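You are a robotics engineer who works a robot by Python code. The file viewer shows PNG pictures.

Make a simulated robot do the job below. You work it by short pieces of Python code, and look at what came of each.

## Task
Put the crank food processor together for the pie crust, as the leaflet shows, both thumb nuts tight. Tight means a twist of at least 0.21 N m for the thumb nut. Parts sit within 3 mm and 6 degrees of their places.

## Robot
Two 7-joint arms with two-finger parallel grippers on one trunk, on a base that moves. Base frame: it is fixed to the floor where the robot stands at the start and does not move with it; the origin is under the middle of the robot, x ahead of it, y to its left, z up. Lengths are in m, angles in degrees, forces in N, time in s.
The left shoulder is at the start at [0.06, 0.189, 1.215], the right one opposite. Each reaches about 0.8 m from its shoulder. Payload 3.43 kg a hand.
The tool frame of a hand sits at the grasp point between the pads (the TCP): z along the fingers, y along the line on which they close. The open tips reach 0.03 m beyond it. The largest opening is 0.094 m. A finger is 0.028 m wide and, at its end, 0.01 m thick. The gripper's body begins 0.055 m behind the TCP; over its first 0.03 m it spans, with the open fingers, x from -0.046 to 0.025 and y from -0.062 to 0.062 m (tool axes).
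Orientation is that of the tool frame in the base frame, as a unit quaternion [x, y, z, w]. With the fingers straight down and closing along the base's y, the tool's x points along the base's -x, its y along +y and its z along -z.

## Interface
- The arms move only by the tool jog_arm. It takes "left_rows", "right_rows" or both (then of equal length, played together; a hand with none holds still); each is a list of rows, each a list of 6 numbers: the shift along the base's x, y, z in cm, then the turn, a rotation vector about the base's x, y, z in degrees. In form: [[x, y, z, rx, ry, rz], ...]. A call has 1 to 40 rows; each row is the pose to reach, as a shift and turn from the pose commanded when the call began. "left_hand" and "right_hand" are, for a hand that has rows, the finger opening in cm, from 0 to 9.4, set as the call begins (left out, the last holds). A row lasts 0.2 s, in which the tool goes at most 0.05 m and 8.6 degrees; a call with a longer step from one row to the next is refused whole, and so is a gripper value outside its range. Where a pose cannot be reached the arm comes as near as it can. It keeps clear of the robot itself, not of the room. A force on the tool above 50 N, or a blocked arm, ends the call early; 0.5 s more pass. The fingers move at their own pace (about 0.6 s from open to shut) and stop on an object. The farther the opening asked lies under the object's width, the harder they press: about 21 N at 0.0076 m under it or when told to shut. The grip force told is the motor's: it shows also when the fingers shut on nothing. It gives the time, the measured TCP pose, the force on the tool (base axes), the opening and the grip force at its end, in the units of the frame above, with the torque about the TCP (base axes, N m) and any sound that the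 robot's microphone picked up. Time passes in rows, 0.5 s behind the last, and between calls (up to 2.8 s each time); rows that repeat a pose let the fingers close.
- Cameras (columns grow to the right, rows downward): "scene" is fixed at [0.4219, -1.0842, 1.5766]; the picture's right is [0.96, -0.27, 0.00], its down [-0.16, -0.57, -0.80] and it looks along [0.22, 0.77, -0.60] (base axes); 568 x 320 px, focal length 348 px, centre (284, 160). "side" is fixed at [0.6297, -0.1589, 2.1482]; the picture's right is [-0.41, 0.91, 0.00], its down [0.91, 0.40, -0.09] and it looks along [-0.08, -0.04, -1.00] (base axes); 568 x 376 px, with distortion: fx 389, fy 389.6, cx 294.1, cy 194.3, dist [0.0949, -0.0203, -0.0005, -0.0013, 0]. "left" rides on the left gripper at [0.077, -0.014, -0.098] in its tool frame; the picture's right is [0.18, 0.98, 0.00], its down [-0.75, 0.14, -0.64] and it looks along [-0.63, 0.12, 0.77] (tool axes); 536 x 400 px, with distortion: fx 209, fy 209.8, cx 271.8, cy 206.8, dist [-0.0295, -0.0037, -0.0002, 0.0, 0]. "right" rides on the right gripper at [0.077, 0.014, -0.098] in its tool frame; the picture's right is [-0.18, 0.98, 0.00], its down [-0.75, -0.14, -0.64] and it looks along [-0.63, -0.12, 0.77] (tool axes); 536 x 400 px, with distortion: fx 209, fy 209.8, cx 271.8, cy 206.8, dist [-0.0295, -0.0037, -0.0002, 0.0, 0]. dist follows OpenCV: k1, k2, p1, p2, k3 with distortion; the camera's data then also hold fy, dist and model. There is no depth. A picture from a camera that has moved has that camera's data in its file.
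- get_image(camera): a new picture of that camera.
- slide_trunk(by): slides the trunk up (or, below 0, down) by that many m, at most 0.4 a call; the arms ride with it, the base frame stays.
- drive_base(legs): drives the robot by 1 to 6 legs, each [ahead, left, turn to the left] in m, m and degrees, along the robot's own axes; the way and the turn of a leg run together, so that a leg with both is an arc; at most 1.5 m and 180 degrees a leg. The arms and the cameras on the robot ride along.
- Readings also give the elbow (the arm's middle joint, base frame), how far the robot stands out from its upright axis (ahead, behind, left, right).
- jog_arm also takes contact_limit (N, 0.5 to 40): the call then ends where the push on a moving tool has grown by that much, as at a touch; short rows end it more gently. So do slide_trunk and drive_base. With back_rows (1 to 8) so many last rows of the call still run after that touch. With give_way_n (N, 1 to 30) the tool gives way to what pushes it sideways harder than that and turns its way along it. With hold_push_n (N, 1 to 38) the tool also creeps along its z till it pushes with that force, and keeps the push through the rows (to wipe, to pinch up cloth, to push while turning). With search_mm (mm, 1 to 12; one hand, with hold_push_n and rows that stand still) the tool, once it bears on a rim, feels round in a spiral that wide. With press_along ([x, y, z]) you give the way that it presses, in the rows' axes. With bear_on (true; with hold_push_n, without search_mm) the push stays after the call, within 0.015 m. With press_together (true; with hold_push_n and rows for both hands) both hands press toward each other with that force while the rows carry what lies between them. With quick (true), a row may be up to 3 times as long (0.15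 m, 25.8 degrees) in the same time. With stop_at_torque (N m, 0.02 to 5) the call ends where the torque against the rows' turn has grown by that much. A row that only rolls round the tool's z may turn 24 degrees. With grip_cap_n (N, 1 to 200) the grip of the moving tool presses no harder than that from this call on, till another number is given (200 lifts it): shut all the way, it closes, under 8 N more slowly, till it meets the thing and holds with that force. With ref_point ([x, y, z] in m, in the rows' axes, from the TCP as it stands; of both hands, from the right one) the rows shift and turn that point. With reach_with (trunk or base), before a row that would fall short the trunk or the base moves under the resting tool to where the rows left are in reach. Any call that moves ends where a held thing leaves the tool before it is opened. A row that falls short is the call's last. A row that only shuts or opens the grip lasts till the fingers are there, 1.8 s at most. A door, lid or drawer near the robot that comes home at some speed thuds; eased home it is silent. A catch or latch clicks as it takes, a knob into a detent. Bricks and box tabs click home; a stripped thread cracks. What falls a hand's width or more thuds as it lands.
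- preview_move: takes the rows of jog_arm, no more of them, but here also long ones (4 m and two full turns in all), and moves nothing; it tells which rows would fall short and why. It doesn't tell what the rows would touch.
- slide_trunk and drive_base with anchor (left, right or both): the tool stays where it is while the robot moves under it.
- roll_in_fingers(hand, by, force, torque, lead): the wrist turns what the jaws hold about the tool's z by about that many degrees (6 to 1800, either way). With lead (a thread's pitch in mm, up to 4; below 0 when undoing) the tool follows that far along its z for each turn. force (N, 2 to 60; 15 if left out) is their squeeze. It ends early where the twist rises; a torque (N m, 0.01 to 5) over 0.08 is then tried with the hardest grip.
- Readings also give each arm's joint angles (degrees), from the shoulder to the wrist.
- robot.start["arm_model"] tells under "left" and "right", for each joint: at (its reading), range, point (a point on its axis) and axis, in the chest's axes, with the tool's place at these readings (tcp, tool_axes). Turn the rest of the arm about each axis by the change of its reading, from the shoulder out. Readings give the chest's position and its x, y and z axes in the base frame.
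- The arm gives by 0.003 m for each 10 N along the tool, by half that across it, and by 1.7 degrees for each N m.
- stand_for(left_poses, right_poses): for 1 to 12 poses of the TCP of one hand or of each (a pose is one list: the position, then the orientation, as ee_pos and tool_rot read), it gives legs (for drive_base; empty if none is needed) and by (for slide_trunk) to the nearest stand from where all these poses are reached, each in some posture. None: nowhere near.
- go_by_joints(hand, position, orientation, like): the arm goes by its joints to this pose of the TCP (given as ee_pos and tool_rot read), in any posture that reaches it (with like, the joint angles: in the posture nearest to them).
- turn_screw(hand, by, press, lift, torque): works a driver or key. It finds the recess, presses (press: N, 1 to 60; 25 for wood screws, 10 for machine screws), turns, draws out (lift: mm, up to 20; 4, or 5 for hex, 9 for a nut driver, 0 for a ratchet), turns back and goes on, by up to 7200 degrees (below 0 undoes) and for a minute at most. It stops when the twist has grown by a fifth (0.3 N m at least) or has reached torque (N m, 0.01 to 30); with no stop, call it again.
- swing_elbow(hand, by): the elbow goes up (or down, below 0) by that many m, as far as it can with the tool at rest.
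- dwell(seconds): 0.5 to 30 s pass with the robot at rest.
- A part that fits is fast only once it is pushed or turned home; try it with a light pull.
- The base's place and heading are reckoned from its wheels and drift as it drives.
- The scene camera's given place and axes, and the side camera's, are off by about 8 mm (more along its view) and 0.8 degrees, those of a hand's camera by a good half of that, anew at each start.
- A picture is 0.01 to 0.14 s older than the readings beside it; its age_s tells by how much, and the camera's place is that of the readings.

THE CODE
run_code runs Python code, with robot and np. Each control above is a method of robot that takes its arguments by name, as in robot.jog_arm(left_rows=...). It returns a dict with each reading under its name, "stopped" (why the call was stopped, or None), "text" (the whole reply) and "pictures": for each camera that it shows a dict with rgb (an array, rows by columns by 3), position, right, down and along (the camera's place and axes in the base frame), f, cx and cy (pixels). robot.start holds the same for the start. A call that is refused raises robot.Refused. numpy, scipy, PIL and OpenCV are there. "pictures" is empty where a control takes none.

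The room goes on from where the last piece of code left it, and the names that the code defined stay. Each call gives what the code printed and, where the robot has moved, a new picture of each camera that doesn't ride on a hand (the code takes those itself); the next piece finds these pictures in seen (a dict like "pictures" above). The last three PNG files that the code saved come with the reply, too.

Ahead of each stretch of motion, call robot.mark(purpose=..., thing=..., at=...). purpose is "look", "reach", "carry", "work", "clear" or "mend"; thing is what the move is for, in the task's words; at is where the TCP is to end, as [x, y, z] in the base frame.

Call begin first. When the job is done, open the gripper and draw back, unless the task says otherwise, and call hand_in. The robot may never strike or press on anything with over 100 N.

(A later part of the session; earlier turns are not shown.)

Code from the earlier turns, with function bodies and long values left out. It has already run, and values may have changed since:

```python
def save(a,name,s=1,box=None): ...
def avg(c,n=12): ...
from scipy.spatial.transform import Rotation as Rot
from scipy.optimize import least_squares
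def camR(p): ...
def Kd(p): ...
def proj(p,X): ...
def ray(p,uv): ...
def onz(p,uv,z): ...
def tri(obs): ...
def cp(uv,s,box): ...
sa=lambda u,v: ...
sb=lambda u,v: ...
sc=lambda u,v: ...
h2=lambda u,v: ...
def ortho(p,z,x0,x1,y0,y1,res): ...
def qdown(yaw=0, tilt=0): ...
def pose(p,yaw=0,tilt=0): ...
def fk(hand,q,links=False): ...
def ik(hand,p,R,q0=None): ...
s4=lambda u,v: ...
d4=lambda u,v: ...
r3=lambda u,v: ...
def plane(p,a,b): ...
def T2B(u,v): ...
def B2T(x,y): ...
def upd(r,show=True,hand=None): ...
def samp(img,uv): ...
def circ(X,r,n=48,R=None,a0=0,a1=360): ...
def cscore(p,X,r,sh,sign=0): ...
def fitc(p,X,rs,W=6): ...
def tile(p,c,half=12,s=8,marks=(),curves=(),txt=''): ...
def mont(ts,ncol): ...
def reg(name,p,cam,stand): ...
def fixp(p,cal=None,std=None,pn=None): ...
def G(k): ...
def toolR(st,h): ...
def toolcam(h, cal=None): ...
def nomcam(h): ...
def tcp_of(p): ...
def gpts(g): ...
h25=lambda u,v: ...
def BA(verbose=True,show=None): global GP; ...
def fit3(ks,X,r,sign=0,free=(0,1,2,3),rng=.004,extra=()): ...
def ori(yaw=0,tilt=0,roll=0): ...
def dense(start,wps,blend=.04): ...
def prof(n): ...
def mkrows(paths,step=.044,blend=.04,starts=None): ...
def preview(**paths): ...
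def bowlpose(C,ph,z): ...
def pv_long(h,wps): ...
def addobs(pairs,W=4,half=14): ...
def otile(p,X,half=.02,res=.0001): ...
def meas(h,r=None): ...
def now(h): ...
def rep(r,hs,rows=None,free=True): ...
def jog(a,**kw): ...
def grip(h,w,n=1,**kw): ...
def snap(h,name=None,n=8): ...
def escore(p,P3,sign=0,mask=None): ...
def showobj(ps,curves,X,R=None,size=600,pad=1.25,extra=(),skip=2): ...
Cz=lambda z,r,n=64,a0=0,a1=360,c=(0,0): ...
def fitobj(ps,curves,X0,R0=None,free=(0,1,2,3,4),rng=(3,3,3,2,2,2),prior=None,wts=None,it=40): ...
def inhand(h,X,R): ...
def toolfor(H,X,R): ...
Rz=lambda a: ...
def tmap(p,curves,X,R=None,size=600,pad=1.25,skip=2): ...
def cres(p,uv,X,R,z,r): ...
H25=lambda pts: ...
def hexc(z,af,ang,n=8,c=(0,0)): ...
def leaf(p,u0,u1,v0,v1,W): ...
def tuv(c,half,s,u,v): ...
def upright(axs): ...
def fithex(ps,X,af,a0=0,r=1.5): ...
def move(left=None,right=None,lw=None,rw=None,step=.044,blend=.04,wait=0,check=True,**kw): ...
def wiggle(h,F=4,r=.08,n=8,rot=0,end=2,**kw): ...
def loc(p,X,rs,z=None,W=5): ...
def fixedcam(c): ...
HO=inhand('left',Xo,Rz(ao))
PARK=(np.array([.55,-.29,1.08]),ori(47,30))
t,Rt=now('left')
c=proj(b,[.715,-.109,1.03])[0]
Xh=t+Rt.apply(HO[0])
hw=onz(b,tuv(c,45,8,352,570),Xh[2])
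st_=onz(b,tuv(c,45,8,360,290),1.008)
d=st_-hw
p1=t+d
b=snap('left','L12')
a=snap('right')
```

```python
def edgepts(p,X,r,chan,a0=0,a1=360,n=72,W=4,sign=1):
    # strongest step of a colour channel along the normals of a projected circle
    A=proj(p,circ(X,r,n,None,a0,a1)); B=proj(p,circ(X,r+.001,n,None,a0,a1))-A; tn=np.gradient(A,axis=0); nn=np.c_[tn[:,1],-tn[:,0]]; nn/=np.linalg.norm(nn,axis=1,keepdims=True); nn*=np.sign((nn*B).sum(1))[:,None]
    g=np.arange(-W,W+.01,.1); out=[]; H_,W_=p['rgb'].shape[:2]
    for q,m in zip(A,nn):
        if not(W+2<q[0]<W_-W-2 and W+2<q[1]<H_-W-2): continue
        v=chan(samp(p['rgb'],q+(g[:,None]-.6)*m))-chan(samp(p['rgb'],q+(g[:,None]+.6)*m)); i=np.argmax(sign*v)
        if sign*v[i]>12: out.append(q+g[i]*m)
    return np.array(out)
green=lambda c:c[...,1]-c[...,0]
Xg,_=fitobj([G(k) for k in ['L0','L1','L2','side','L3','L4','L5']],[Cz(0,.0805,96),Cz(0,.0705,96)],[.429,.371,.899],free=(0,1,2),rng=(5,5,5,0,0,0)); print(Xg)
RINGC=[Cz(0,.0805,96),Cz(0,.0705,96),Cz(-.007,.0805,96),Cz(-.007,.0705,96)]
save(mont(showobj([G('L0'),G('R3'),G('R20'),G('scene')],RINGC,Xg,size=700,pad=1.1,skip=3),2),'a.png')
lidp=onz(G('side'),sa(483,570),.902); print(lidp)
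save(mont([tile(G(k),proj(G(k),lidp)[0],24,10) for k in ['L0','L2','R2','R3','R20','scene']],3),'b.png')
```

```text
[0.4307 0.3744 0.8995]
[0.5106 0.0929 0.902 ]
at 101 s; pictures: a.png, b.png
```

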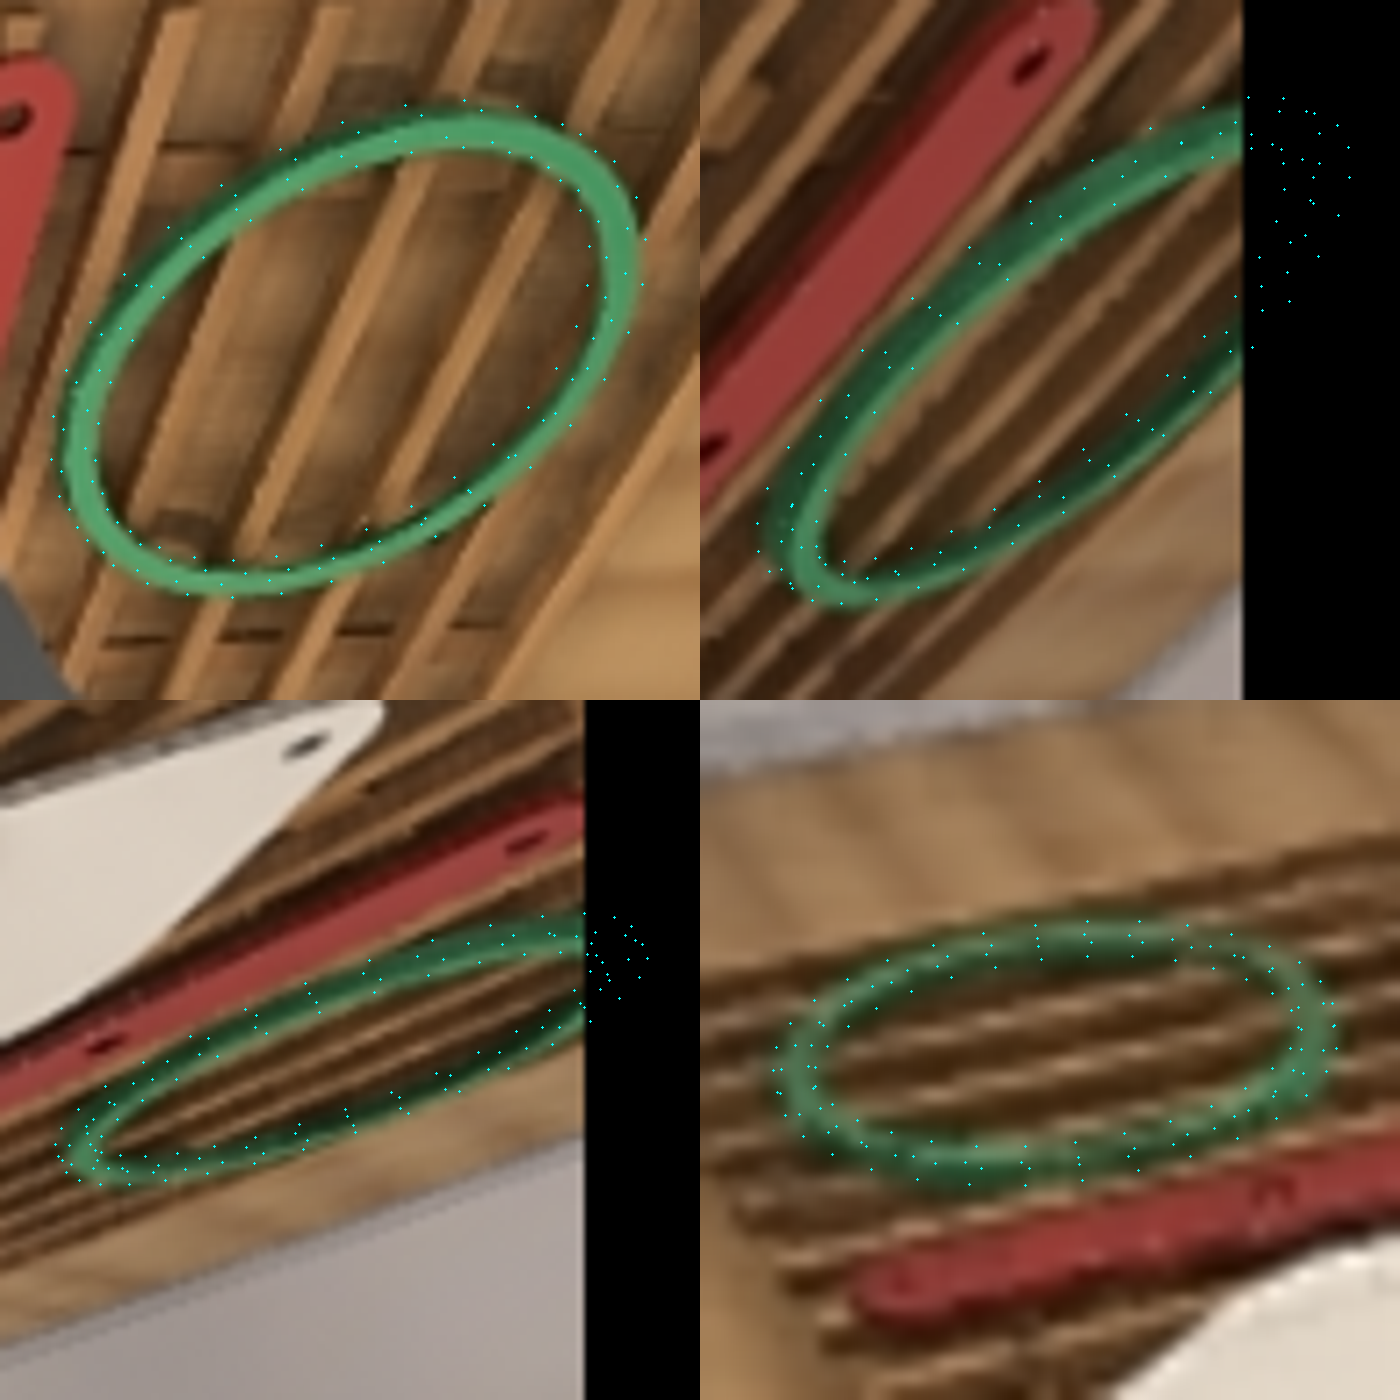

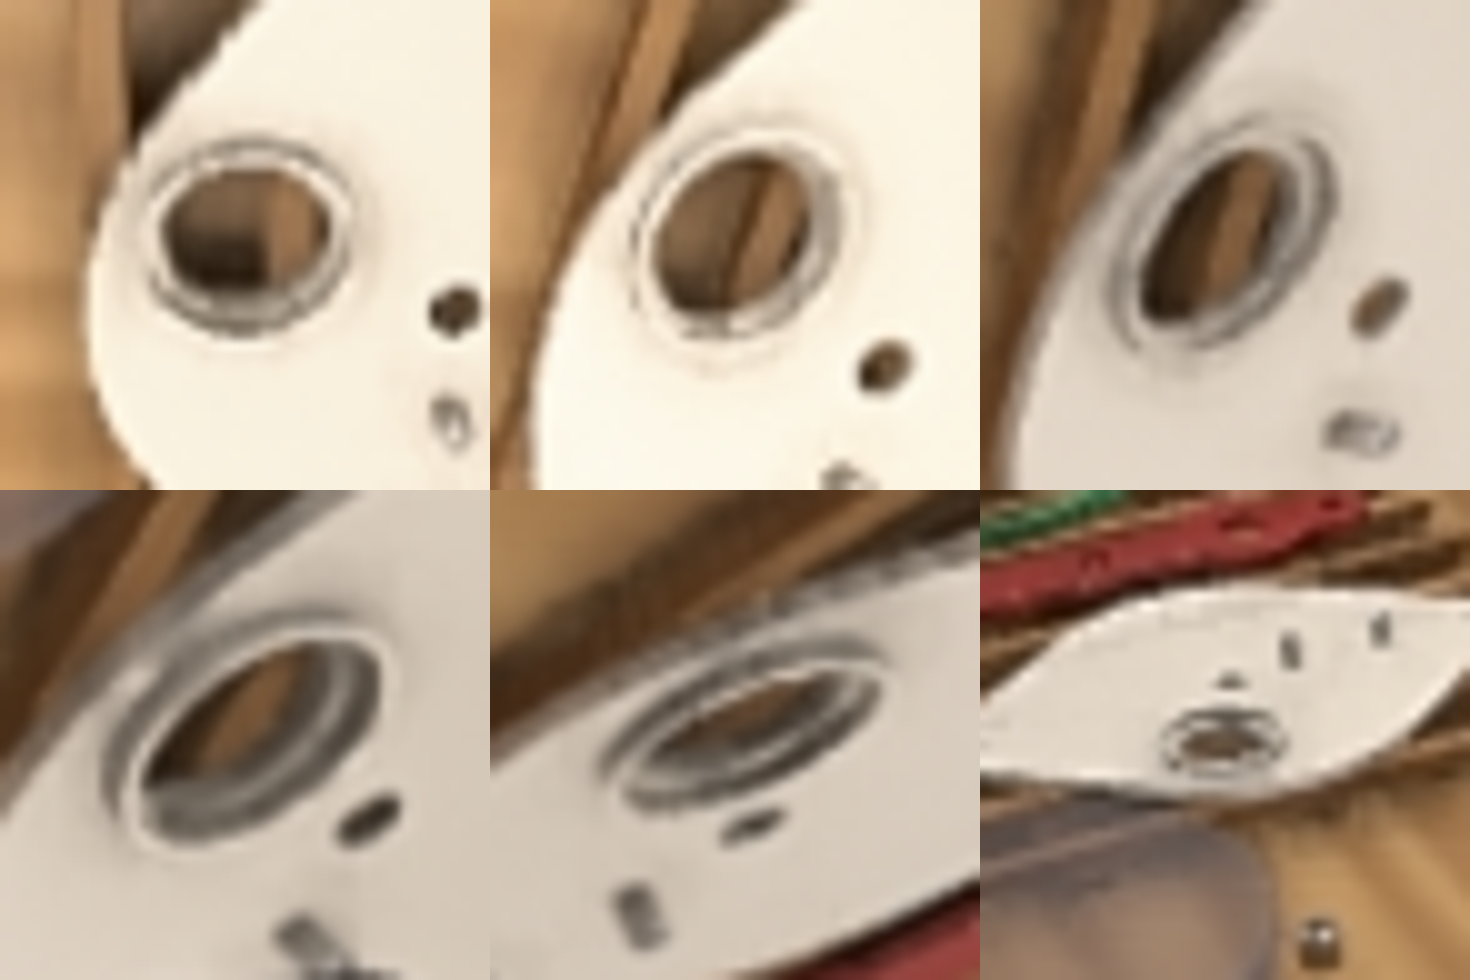

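```python
t,Rt=now('left'); ph=np.radians(104); pg=np.r_[Xg[:2]+.0757*np.array([np.cos(ph),np.sin(ph)]),.9235]
robot.mark(purpose='clear',thing='orange paddle',at=[float(t[0]),float(t[1]),1.08])
tR,RR=now('right')
move(left=[([t[0],t[1],1.08],Rt)],right=[(tR,RR)],lw=3.4,rw=9.4,wait=1,step=.04)
b=snap('left','L13')
robot.mark(purpose='reach',thing='seal ring',at=list(map(float,pg)))
move(left=[([.64,.10,1.085],ori(17)),([pg[0]+.01,pg[1]-.02,1.03],ori(14)),([pg[0],pg[1],.955],ori(14))],blend=.07)
save(b,'b.png',2); b=snap('left','L14'); save(b,'a.png',2.5)
Xg2,_=fitobj([b],[Cz(0,.080,96),Cz(0,.0715,96)],Xg,free=(0,1),rng=(4,4,0,0,0,0)); print(Xg2)
save(mont(showobj([b],[Cz(0,.080,96),Cz(0,.0715,96)],Xg2,size=1000,pad=1.05),1),'c.png')
```

```text
left tcp [ 0.7165 -0.1081  1.0797] inn [-0.6 -1.4 -0.7] rd-cam [-0.1  1.   1.9] yaw 19.7 z [-0.003 -0.001 -1.   ] F [-0.2, -0.1, 0.2] T [-0.03, 0.04, -0.01] w 0.0345 g 0.1 q [-22.6, 56.2, 5.9, 75.2, 0.2, 42.9, 31.9]
right tcp [ 0.5507 -0.29    1.0797] inn [ 1.   0.4 -0.8] rd-cam [-1.3  1.5 -0.2] yaw 47.0 z [ 0.342  0.37  -0.864] F [0.4, 0.6, -0.5] T [0.02, -0.02, -0.04] w 0.0939 g 0.1 q [7.5, -4.9, 68.3, 116.0, -45.2, -30.0, 1.2]
left tcp [0.4121 0.448  0.9552] inn [-0.7  0.6  0.5] rd-cam [-0.8 -0.3  0.2] yaw 14.1 z [-0.001 -0.001 -1.   ] F [-0.5, 0.7, 0.0] T [-0.04, 0.01, -0.01] w 0.0345 g 0.1 q [57.6, 69.8, 12.0, 65.9, -0.2, 32.4, -53.6]
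[0.4318 0.3723 0.8995]
at 108 s; pictures: scene, side, b.png, a.png, c.png
```

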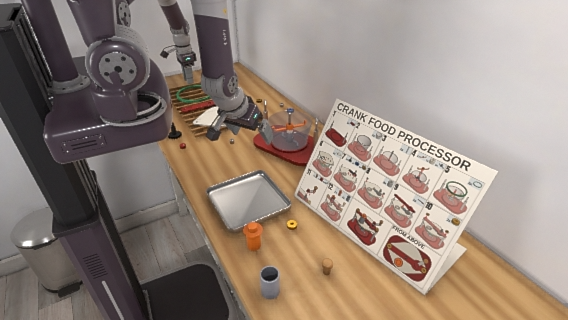

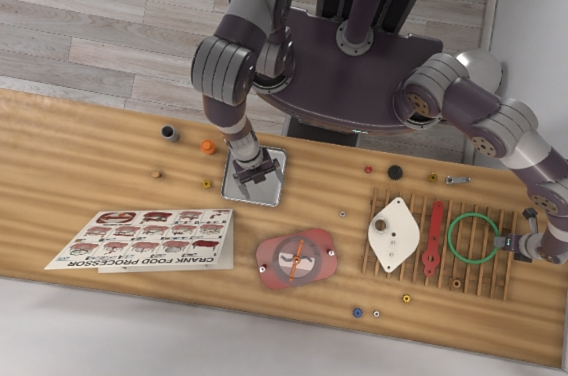

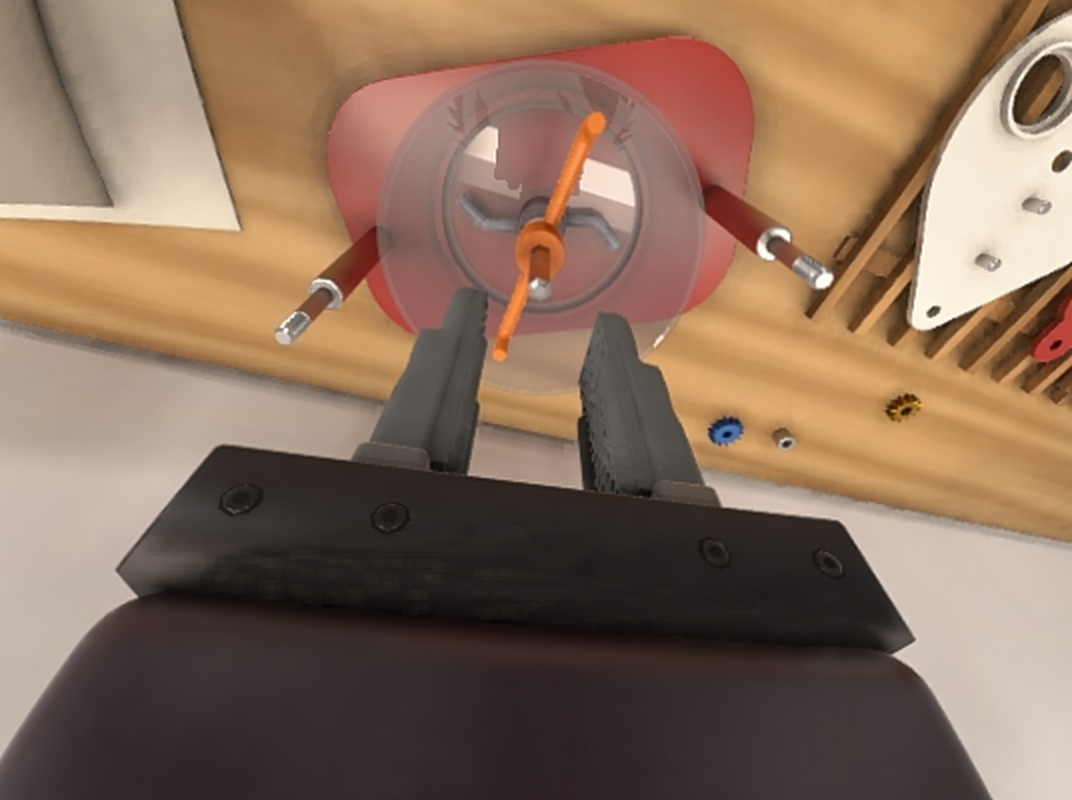

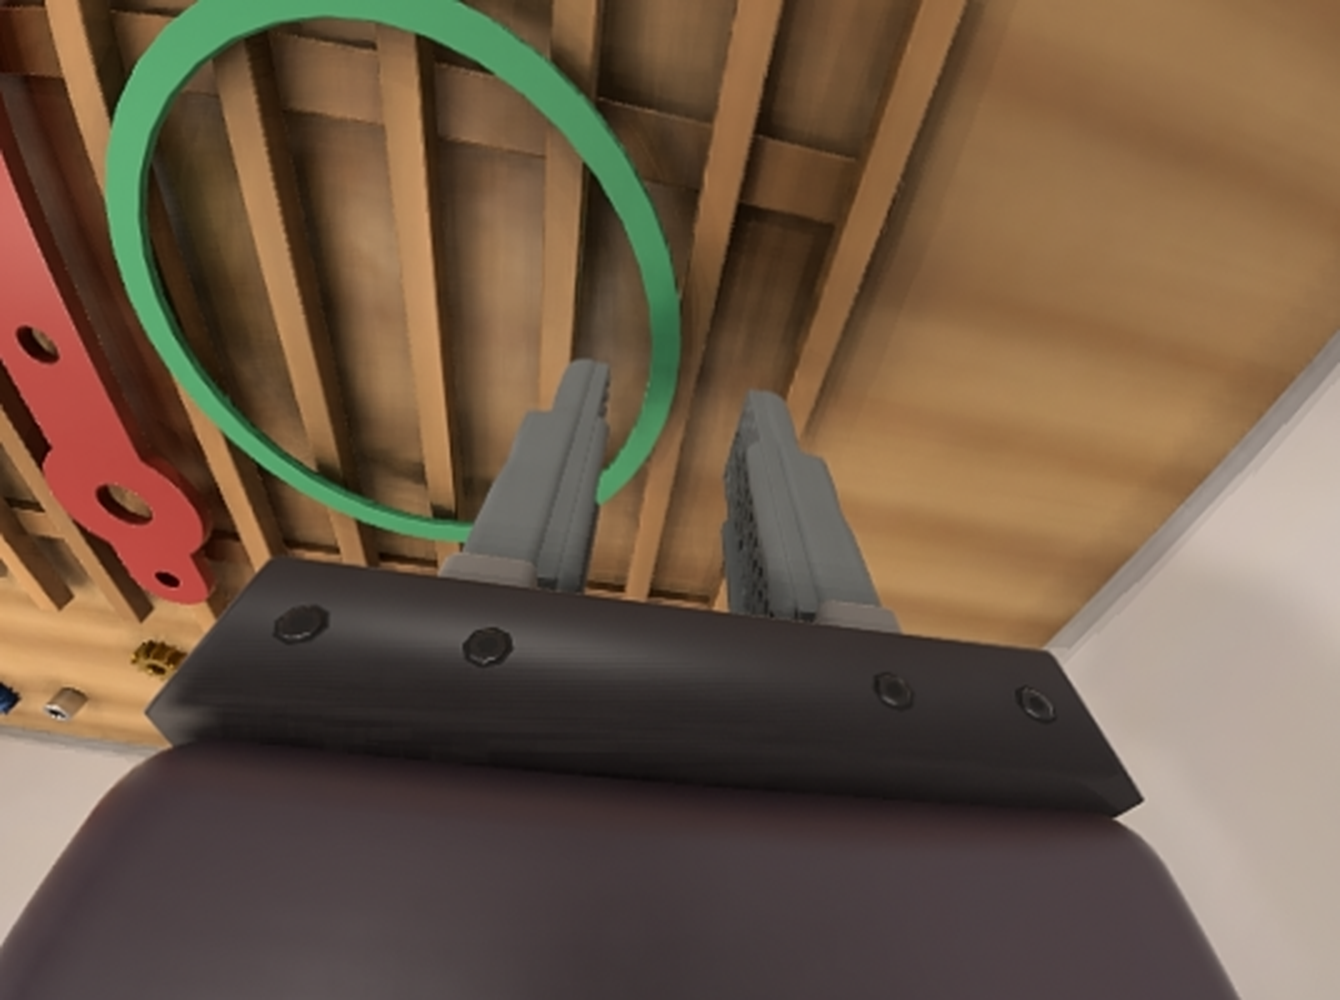

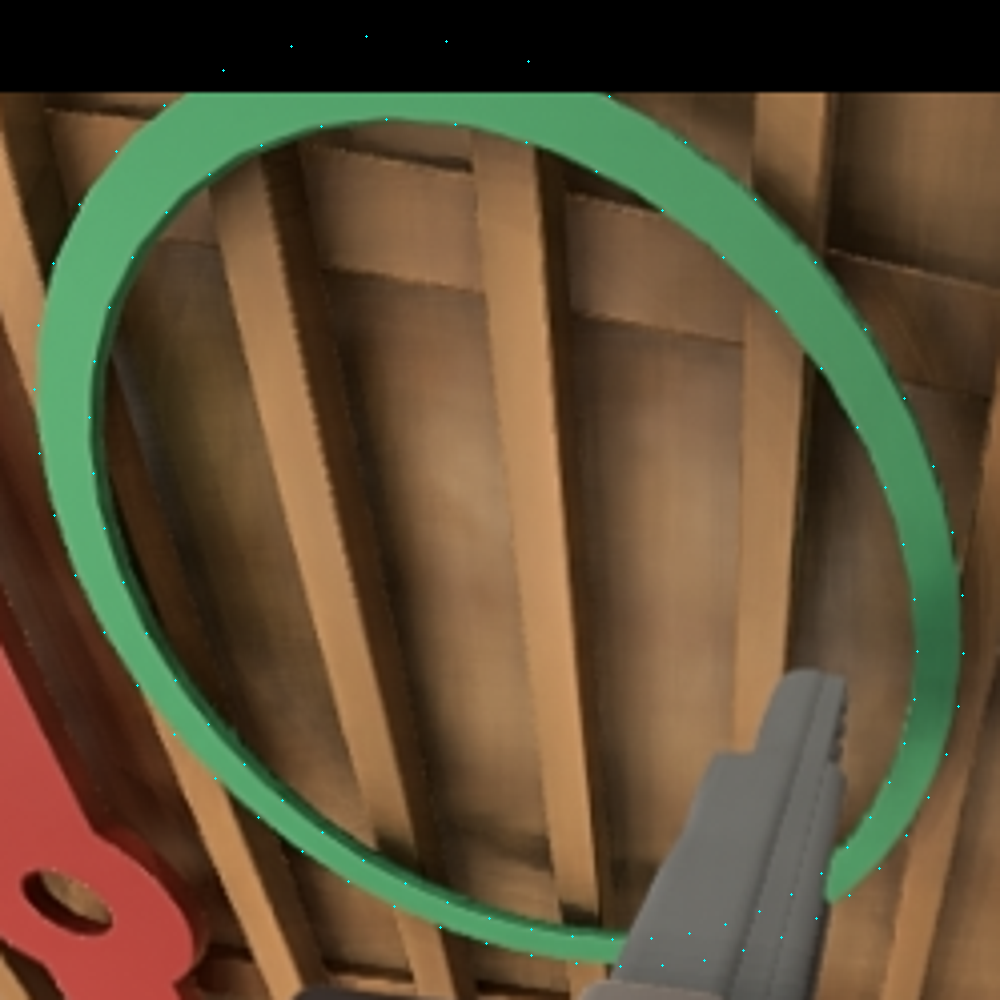

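```python
Xg3,_=fitobj([b],[Cz(0,.080,96),Cz(0,.0715,96)],Xg2,free=(0,1,2),rng=(3,3,3,0,0,0)); print(Xg3)
pg=np.r_[Xg3[:2]+.0751*np.array([np.cos(ph),np.sin(ph)]),.9235]
move(left=[([pg[0],pg[1],.935],ori(14))],lw=2.1,step=.015)
move(left=[([pg[0],pg[1],.9195],ori(14))],step=.003,contact_limit=2.5)
b=snap('left','L15'); save(tile(b,[262,170],70,6),'a.png')
```

```text
[0.432  0.3718 0.8986]
left tcp [0.4141 0.4443 0.9351] inn [ 0.6 -0.8  0.2] rd-cam [-1.7  0.3  2.2] yaw 13.9 z [-0.001  0.001 -1.   ] F [0.3, -0.5, 0.2] T [0.01, 0.01, 0.01] w 0.0205 g 0.1 q [57.2, 72.6, 12.4, 64.2, -0.4, 30.6, -53.4]
left tcp [0.4143 0.4447 0.9264] inn None rd-cam [0.2 0.6 1.5] yaw 13.8 z [-0.003  0.003 -1.   ] F [-1.2, 0.0, 0.9] T [0.03, 0.05, 0.0] w 0.0205 g 0.1 q [57.2, 74.4, 12.2, 62.7, -0.4, 30.6, -53.4]
STOPPED: stopped in row 6 (left hand): the force on the tool changed by as much as was asked; the commanded pose now lies on the row's line, as far along as the tool got
at 111 s; pictures: scene, side, a.png
```

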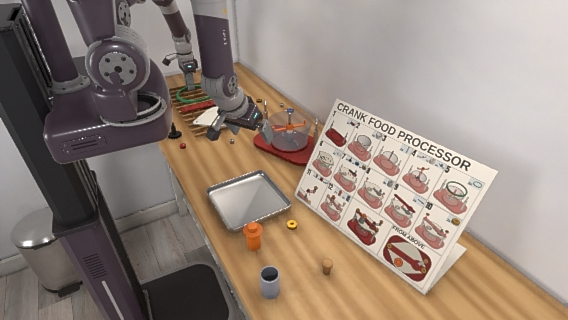

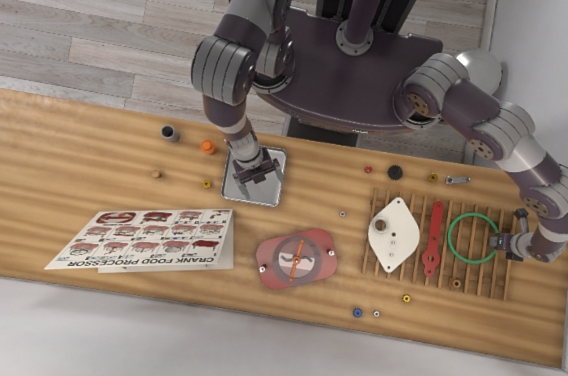

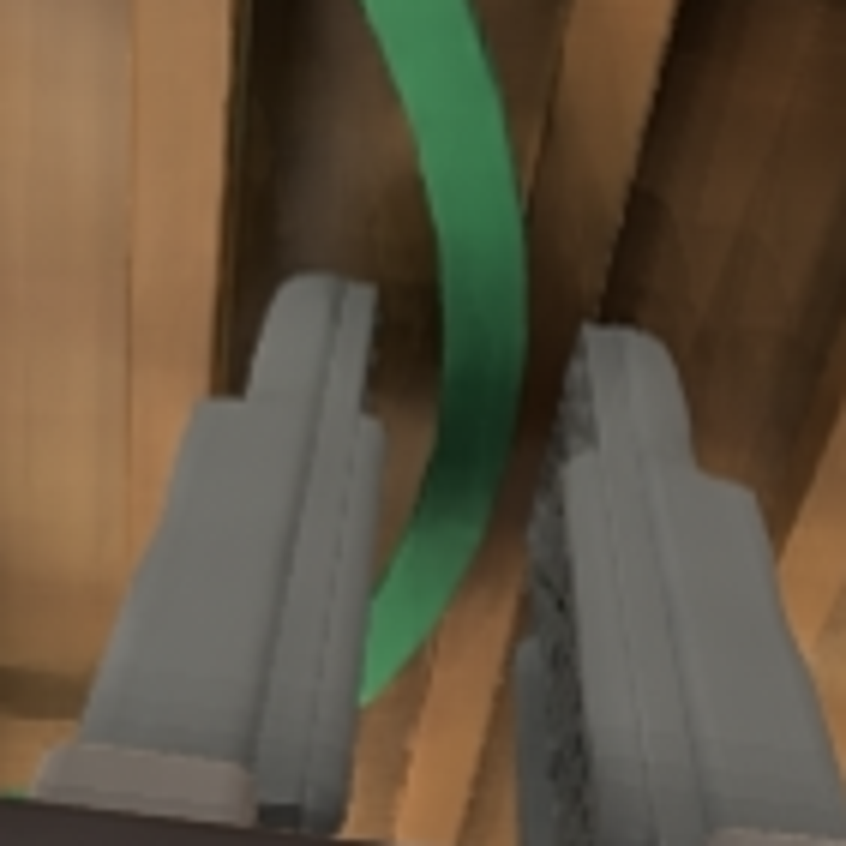

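```python
Xg4,_=fitobj([b],[Cz(0,.080,96),Cz(0,.0715,96)],Xg3,free=(0,1,2),rng=(3,3,4,0,0,0)); print(Xg4,now('left')[0])
print(tri([(G('L3'),h25(600,312)),(G('L4'),h25(615,412) if False else h25(500,400)),(G('L5'),h25(528,432))]))
ts=[]
X0=np.array([.61,.33,.893])
for k in ['L3','L4','L5']: 
    p=G(k); ts.append(tile(p,proj(p,[.598,.293,.893])[0],30,8))
ts.append(tile(G('R20'),proj(G('R20'),[.66,.09,.89])[0],30,8)); ts.append(tile(G('L8'),h25(490,195),30,8)); ts.append(tile(G('L9'),h25(420,240),30,8))
save(mont(ts,3),'a.png')
print(tri([(G('L8'),h25(499,183)),(G('L9'),h25(436,229))]))
```

```text
[0.4322 0.3728 0.9008] [0.4143 0.4447 0.9264]
(array([0.574 , 0.3381, 0.9897]), [array([-2.4, -8.8]), array([12. ,  6.1]), array([-3.5,  5.5])])
(array([0.6613, 0.145 , 0.8848]), [array([0.2, 0.5]), array([-0.4, -0.6])])
at 111 s; pictures: a.png
```

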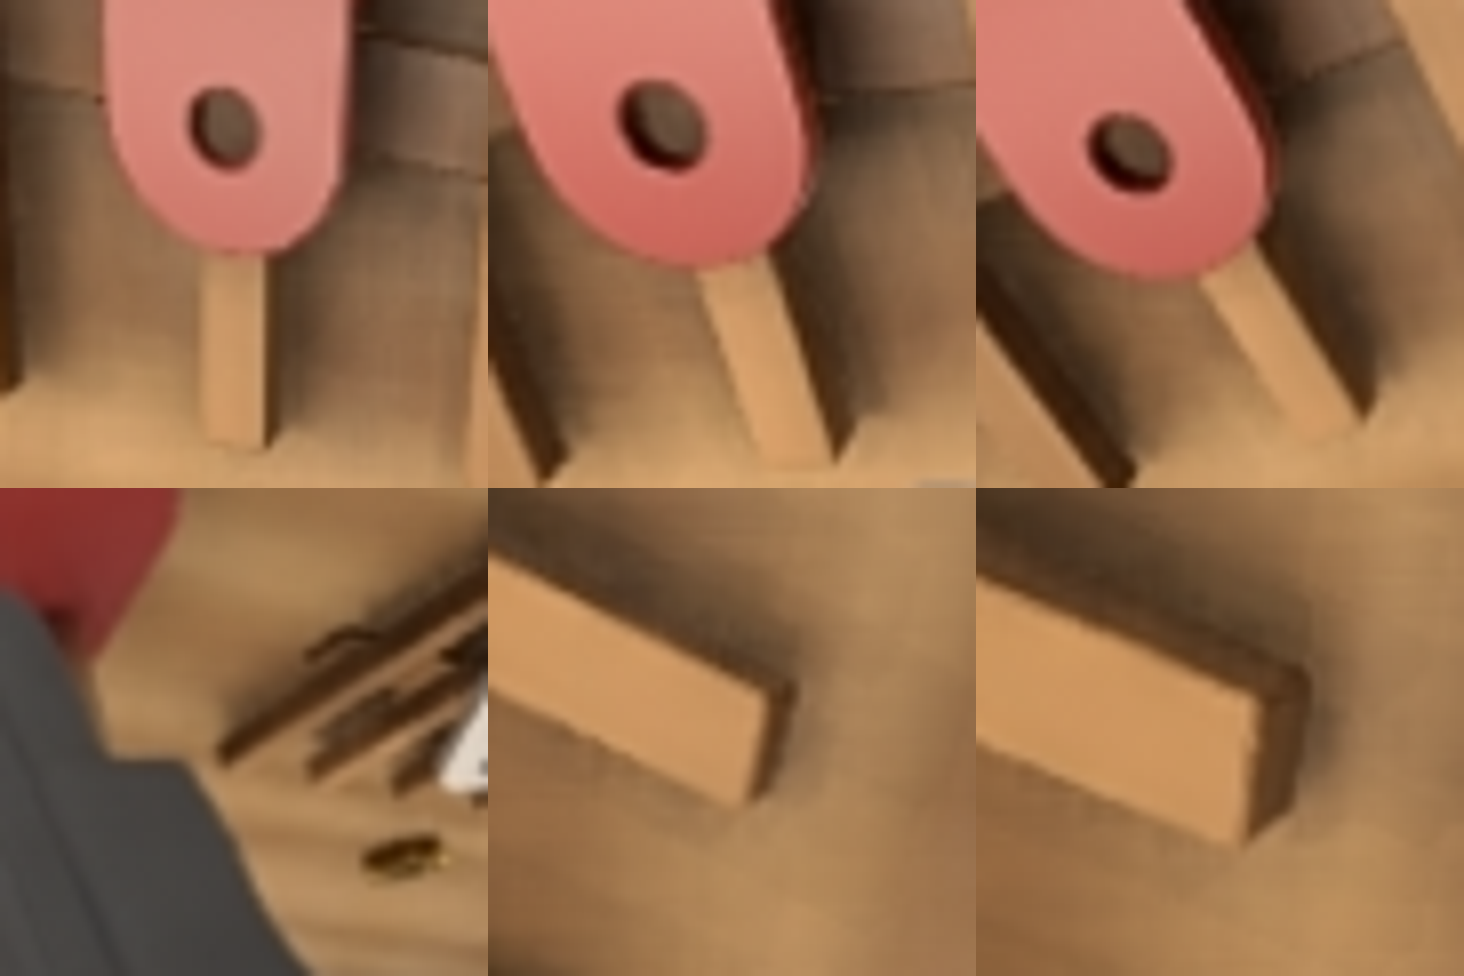

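```python
jog({'left_rows':[[0,0,-.1,0,0,0]]*4,'left_hand':0})
b=snap('left','L16'); RC2=[Cz(0,.080,96),Cz(0,.0715,96)]
Xg5,Rg5=fitobj([b],RC2,Xg4,rng=(3,3,4,3,3,0)); print(Xg5,Rg5.as_rotvec(degrees=True))
HG=inhand('left',Xg5,Rg5)
robot.mark(purpose='carry',thing='seal ring',at=[.735,-.036,1.01])
t,Rt=now('left')
move(left=[(t+[0,0,.02],Rt),(t+[.01,-.01,.06],Rt)],step=.025)
b=snap('left','L17'); t,Rt=now('left'); Xg6,Rg6=fitobj([b],RC2,t+Rt.apply(HG[0]),rng=(3,3,5,5,5,0)); print(Xg6-(t+Rt.apply(HG[0])),Rg6.as_rotvec(degrees=True))
save(mont(showobj([b],RC2,Xg6,Rg6,size=900,pad=1.05),1),'a.png')
```

```text
left tcp [0.4135 0.4443 0.9254] inn [-2.  -1.1  0.2] rd-cam [-1.1 -1.3  1.7] yaw 13.8 z [-0.001  0.002 -1.   ] F [-1.39, 0.41, 2.48] T [0.07, 0.06, -0.01] w 0.0088 g 21.5 q [57.4, 74.3, 12.3, 62.8, 0.2, 30.4, -54.1]
[0.4329 0.3711 0.8988] [-0.538  -0.3708  0.    ]
left tcp [0.4232 0.4348 0.985 ] inn [-0.7  1.2 -1.2] rd-cam [-1.6 -0.2  1.9] yaw 13.8 z [ 0.001  0.001 -1.   ] F [0.4, 0.1, 0.0] T [0.01, 0.02, -0.04] w 0.0088 g 21.4 q [55.9, 63.3, 13.7, 71.3, 0.6, 31.6, -52.9]
[-0.0002  0.0005  0.0001] [-0.9381 -0.2837  0.    ]
at 114 s; pictures: scene, side, a.png
```

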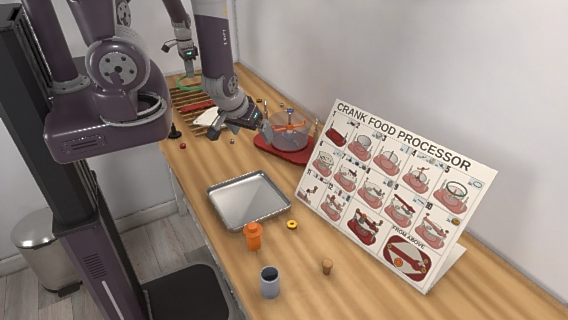

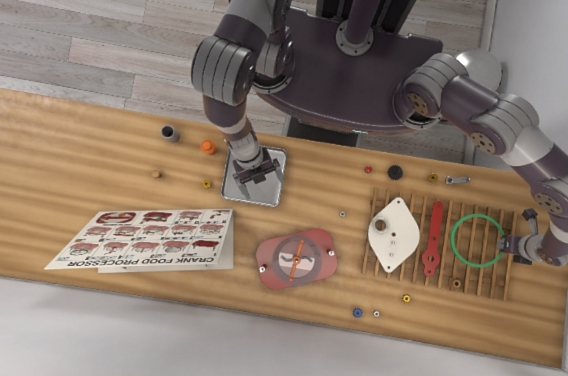

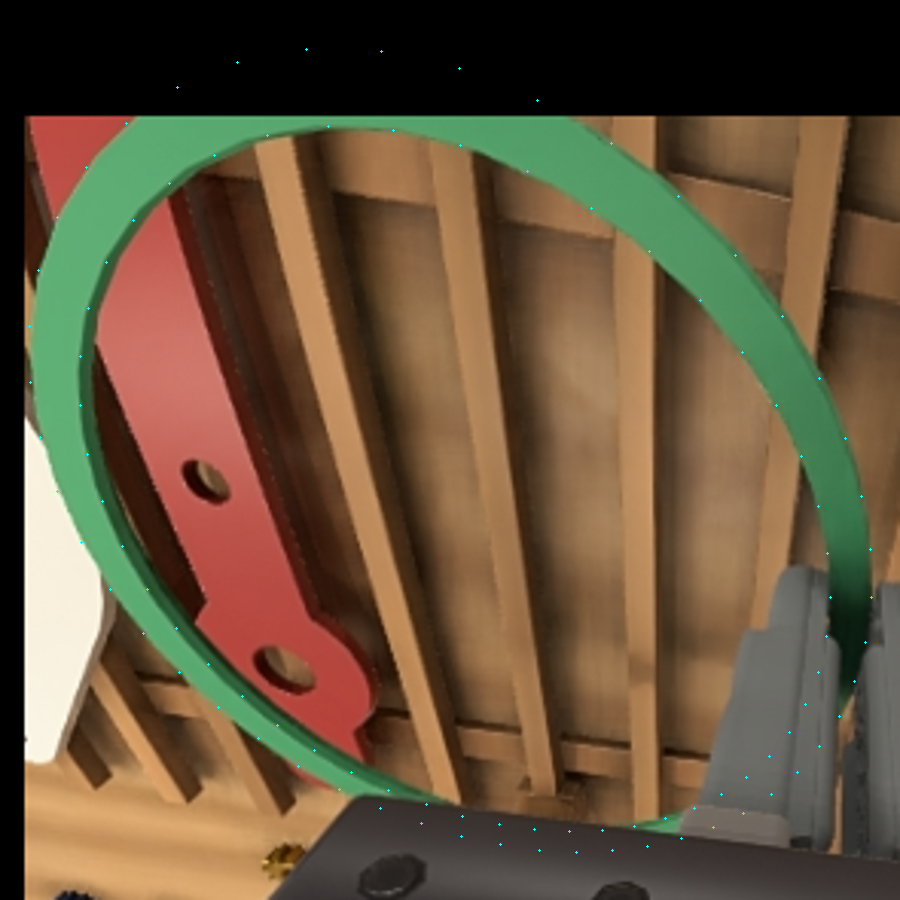

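```python
RIM=[Cz(0,.0755,96),Cz(0,.0722,96)]
for k in ['L13','L7','R15','R13','R14']:
    print(k,fitobj([G(k)],RIM,[.7155,-.109,.981],free=(0,1),rng=(3,3,0,0,0,0))[0])
Xr,_=fitobj([G(k) for k in ['L13','R15','R13','R14']],RIM,[.7155,-.109,.981],free=(0,1,2),rng=(3,3,3,0,0,0)); print(Xr)
HG=inhand('left',Xg6,Rot.from_rotvec([-.7,-.3,0],degrees=True))
move(left=[toolfor(HG,[.53,.22,1.05],Rz(-12)),toolfor(HG,[.70,-.07,1.06],Rz(-28)),toolfor(HG,[.7155,-.109,1.05],Rz(-30)),toolfor(HG,[.7155,-.109,.998],Rz(-30))],blend=.05,step=.04)
b=snap('left','L18'); a=snap('right','R21'); t,Rt=now('left'); Xh=t+Rt.apply(HG[0])
save(mont(showobj([b],RC2+[Cz(Xr[2]-Xh[2],.0755,96,c=Xr[:2]-Xh[:2])],Xh,size=1000,pad=1.1),1),'a.png')
save(tile(a,proj(a,[.7155,-.109,.98])[0],70,8),'b.png')
save(mont(showobj([G('L13'),G('R14')],RIM,Xr,size=700,pad=1.1),2),'c.png')
```

```text
L13 [ 0.7165 -0.1078  0.981 ]
L7 [ 0.7159 -0.1099  0.981 ]
R15 [ 0.7165 -0.1089  0.981 ]
R13 [ 0.7159 -0.1085  0.981 ]
R14 [ 0.7165 -0.1093  0.981 ]
[ 0.7163 -0.1089  0.9805]
left tcp [ 0.7352 -0.0364  1.0252] inn [ 0.3  0.6 -0.4] rd-cam [-1.1 -0.   1.4] yaw -16.1 z [ 0.003  0.012 -1.   ] F [0.4, -0.7, -0.1] T [-0.02, -0.01, -0.02] w 0.0088 g 21.0 q [-14.5, 62.1, 11.9, 65.5, -0.9, 40.3, -11.2]
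at 118 s; pictures: scene, side, a.png, b.png, c.png
```

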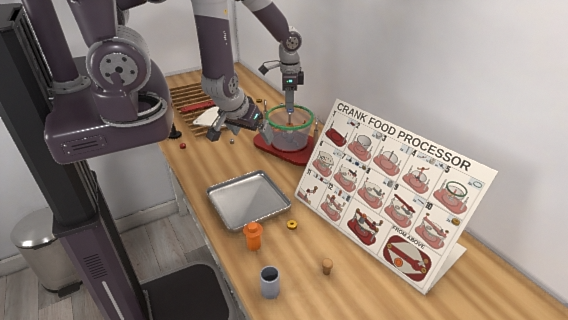

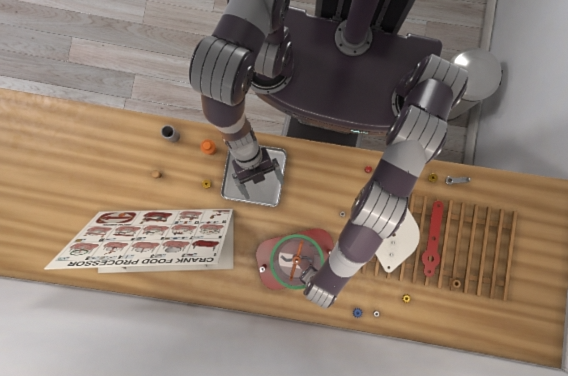

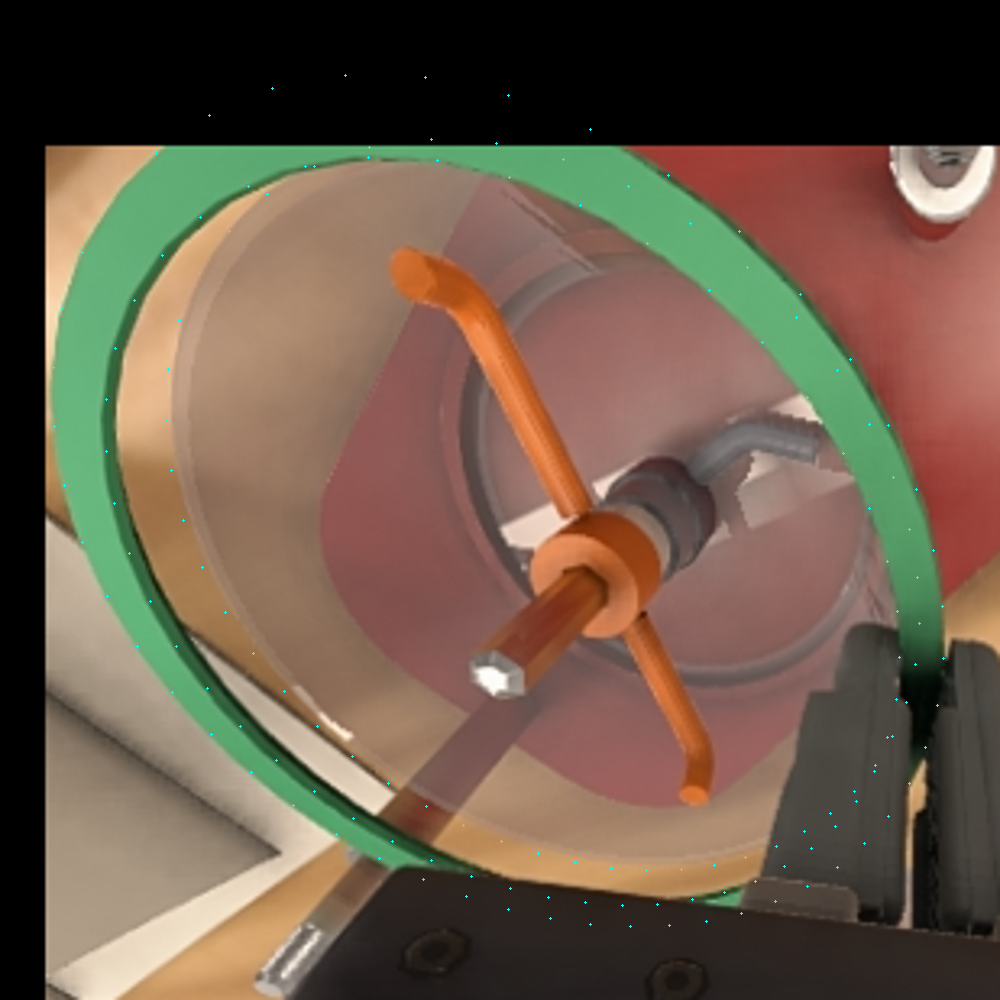

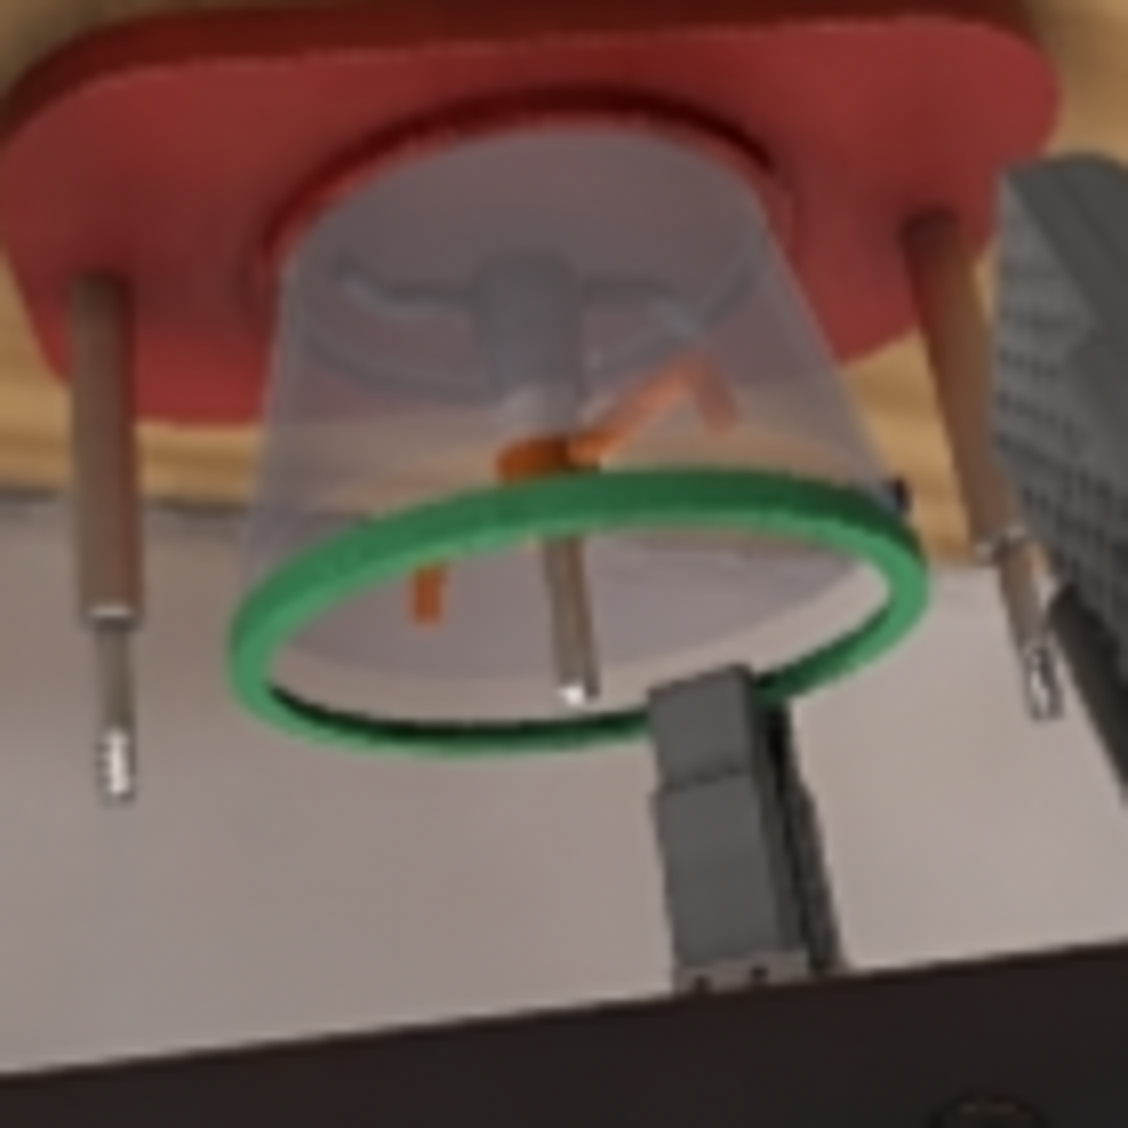

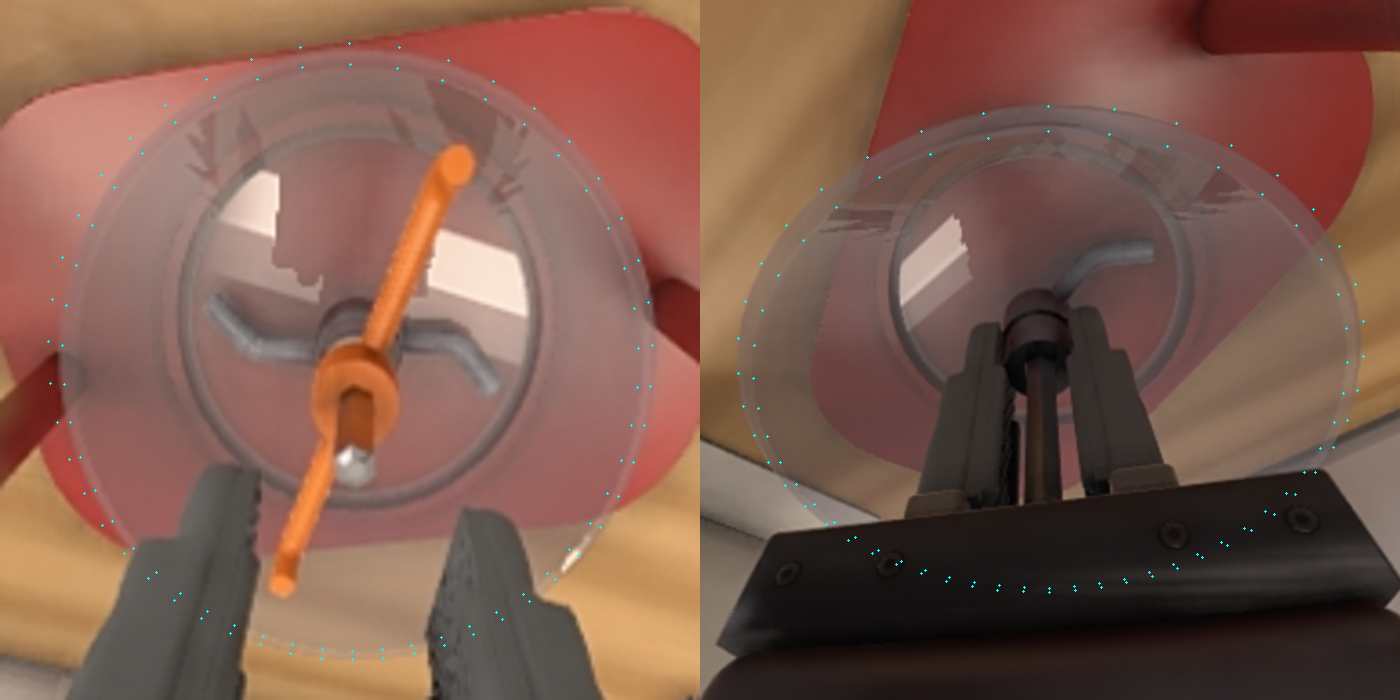

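```python
def ringpts(p,X,ro=.080,ri=.0715,W=4):
    d=p['position'][:2]-X[:2]; a0=np.degrees(np.arctan2(d[1],d[0])); D=np.linalg.norm(d)
    hw=np.degrees(np.arccos(min(1,ro/D)))+8
    return edgepts(p,X,ro,green,a0+hw,a0+360-hw,70,W,1),edgepts(p,X,ri,green,a0-hw+16,a0+hw-16,30,W,-1) if hw>25 else np.zeros((0,2))
s=fixedcam('side'); PS=[b,a,s]; E=[ringpts(p,Xh) for p in PS]
def f(x):
    R=Rot.from_rotvec([x[3],x[4],0]); r=[]
    for p,(o,i) in zip(PS,E):
        r.append(cres(p,o,x[:3],R,0,x[5])); 
        if len(i): r.append(cres(p,i,x[:3],R,0,x[6]))
    return np.concatenate(r+[[(x[5]-.0798)/.0005,(x[6]-.0715)/.0005]])
s_=least_squares(f,[*Xh,0,0,.08,.0715],x_scale=.001,loss='soft_l1',f_scale=.4); print(Xh,'ring',s_.x[:3],np.degrees(s_.x[3:5]),s_.x[5:],np.median(np.abs(s_.fun)))
XR=s_.x
m1=tmap(b,RC2+[Cz(Xr[2]-Xh[2],.0755,96,c=Xr[:2]-Xh[:2])],Xh,None,1000,1.1)
RIMp=[Cz(0,.0752,96,150,400),Cz(0,.0722,96,150,400)]
print(fitobj([b],RIMp,Xr,free=(0,1),rng=(3,3,0,0,0,0))[0],fitobj([b],RIMp,Xr,free=(0,1,2),rng=(3,3,3,0,0,0))[0])
print('hub',loc(b,[.7155,-.109,.9686],[(.012,0)]))
g=dict(b); g['rgb']=np.clip((b['rgb']-b['rgb'].mean())*2+128,0,255)
X3=fitobj([b],RIMp,Xr,free=(0,1),rng=(3,3,0,0,0,0))[0]
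save(mont(showobj([g],RIMp,X3,size=1100,pad=1.1),1),'a.png')
```

```text
[ 0.7157 -0.1088  0.9979] ring [ 0.7159 -0.1076  1.0009] [0.4324 0.2542] [0.0788 0.0709] 0.3850715264865883
[ 0.7151 -0.1072  0.9805] [ 0.7151 -0.1077  0.98  ]
hub [ 0.7148 -0.109   0.9686]
at 118 s; pictures: a.png
```

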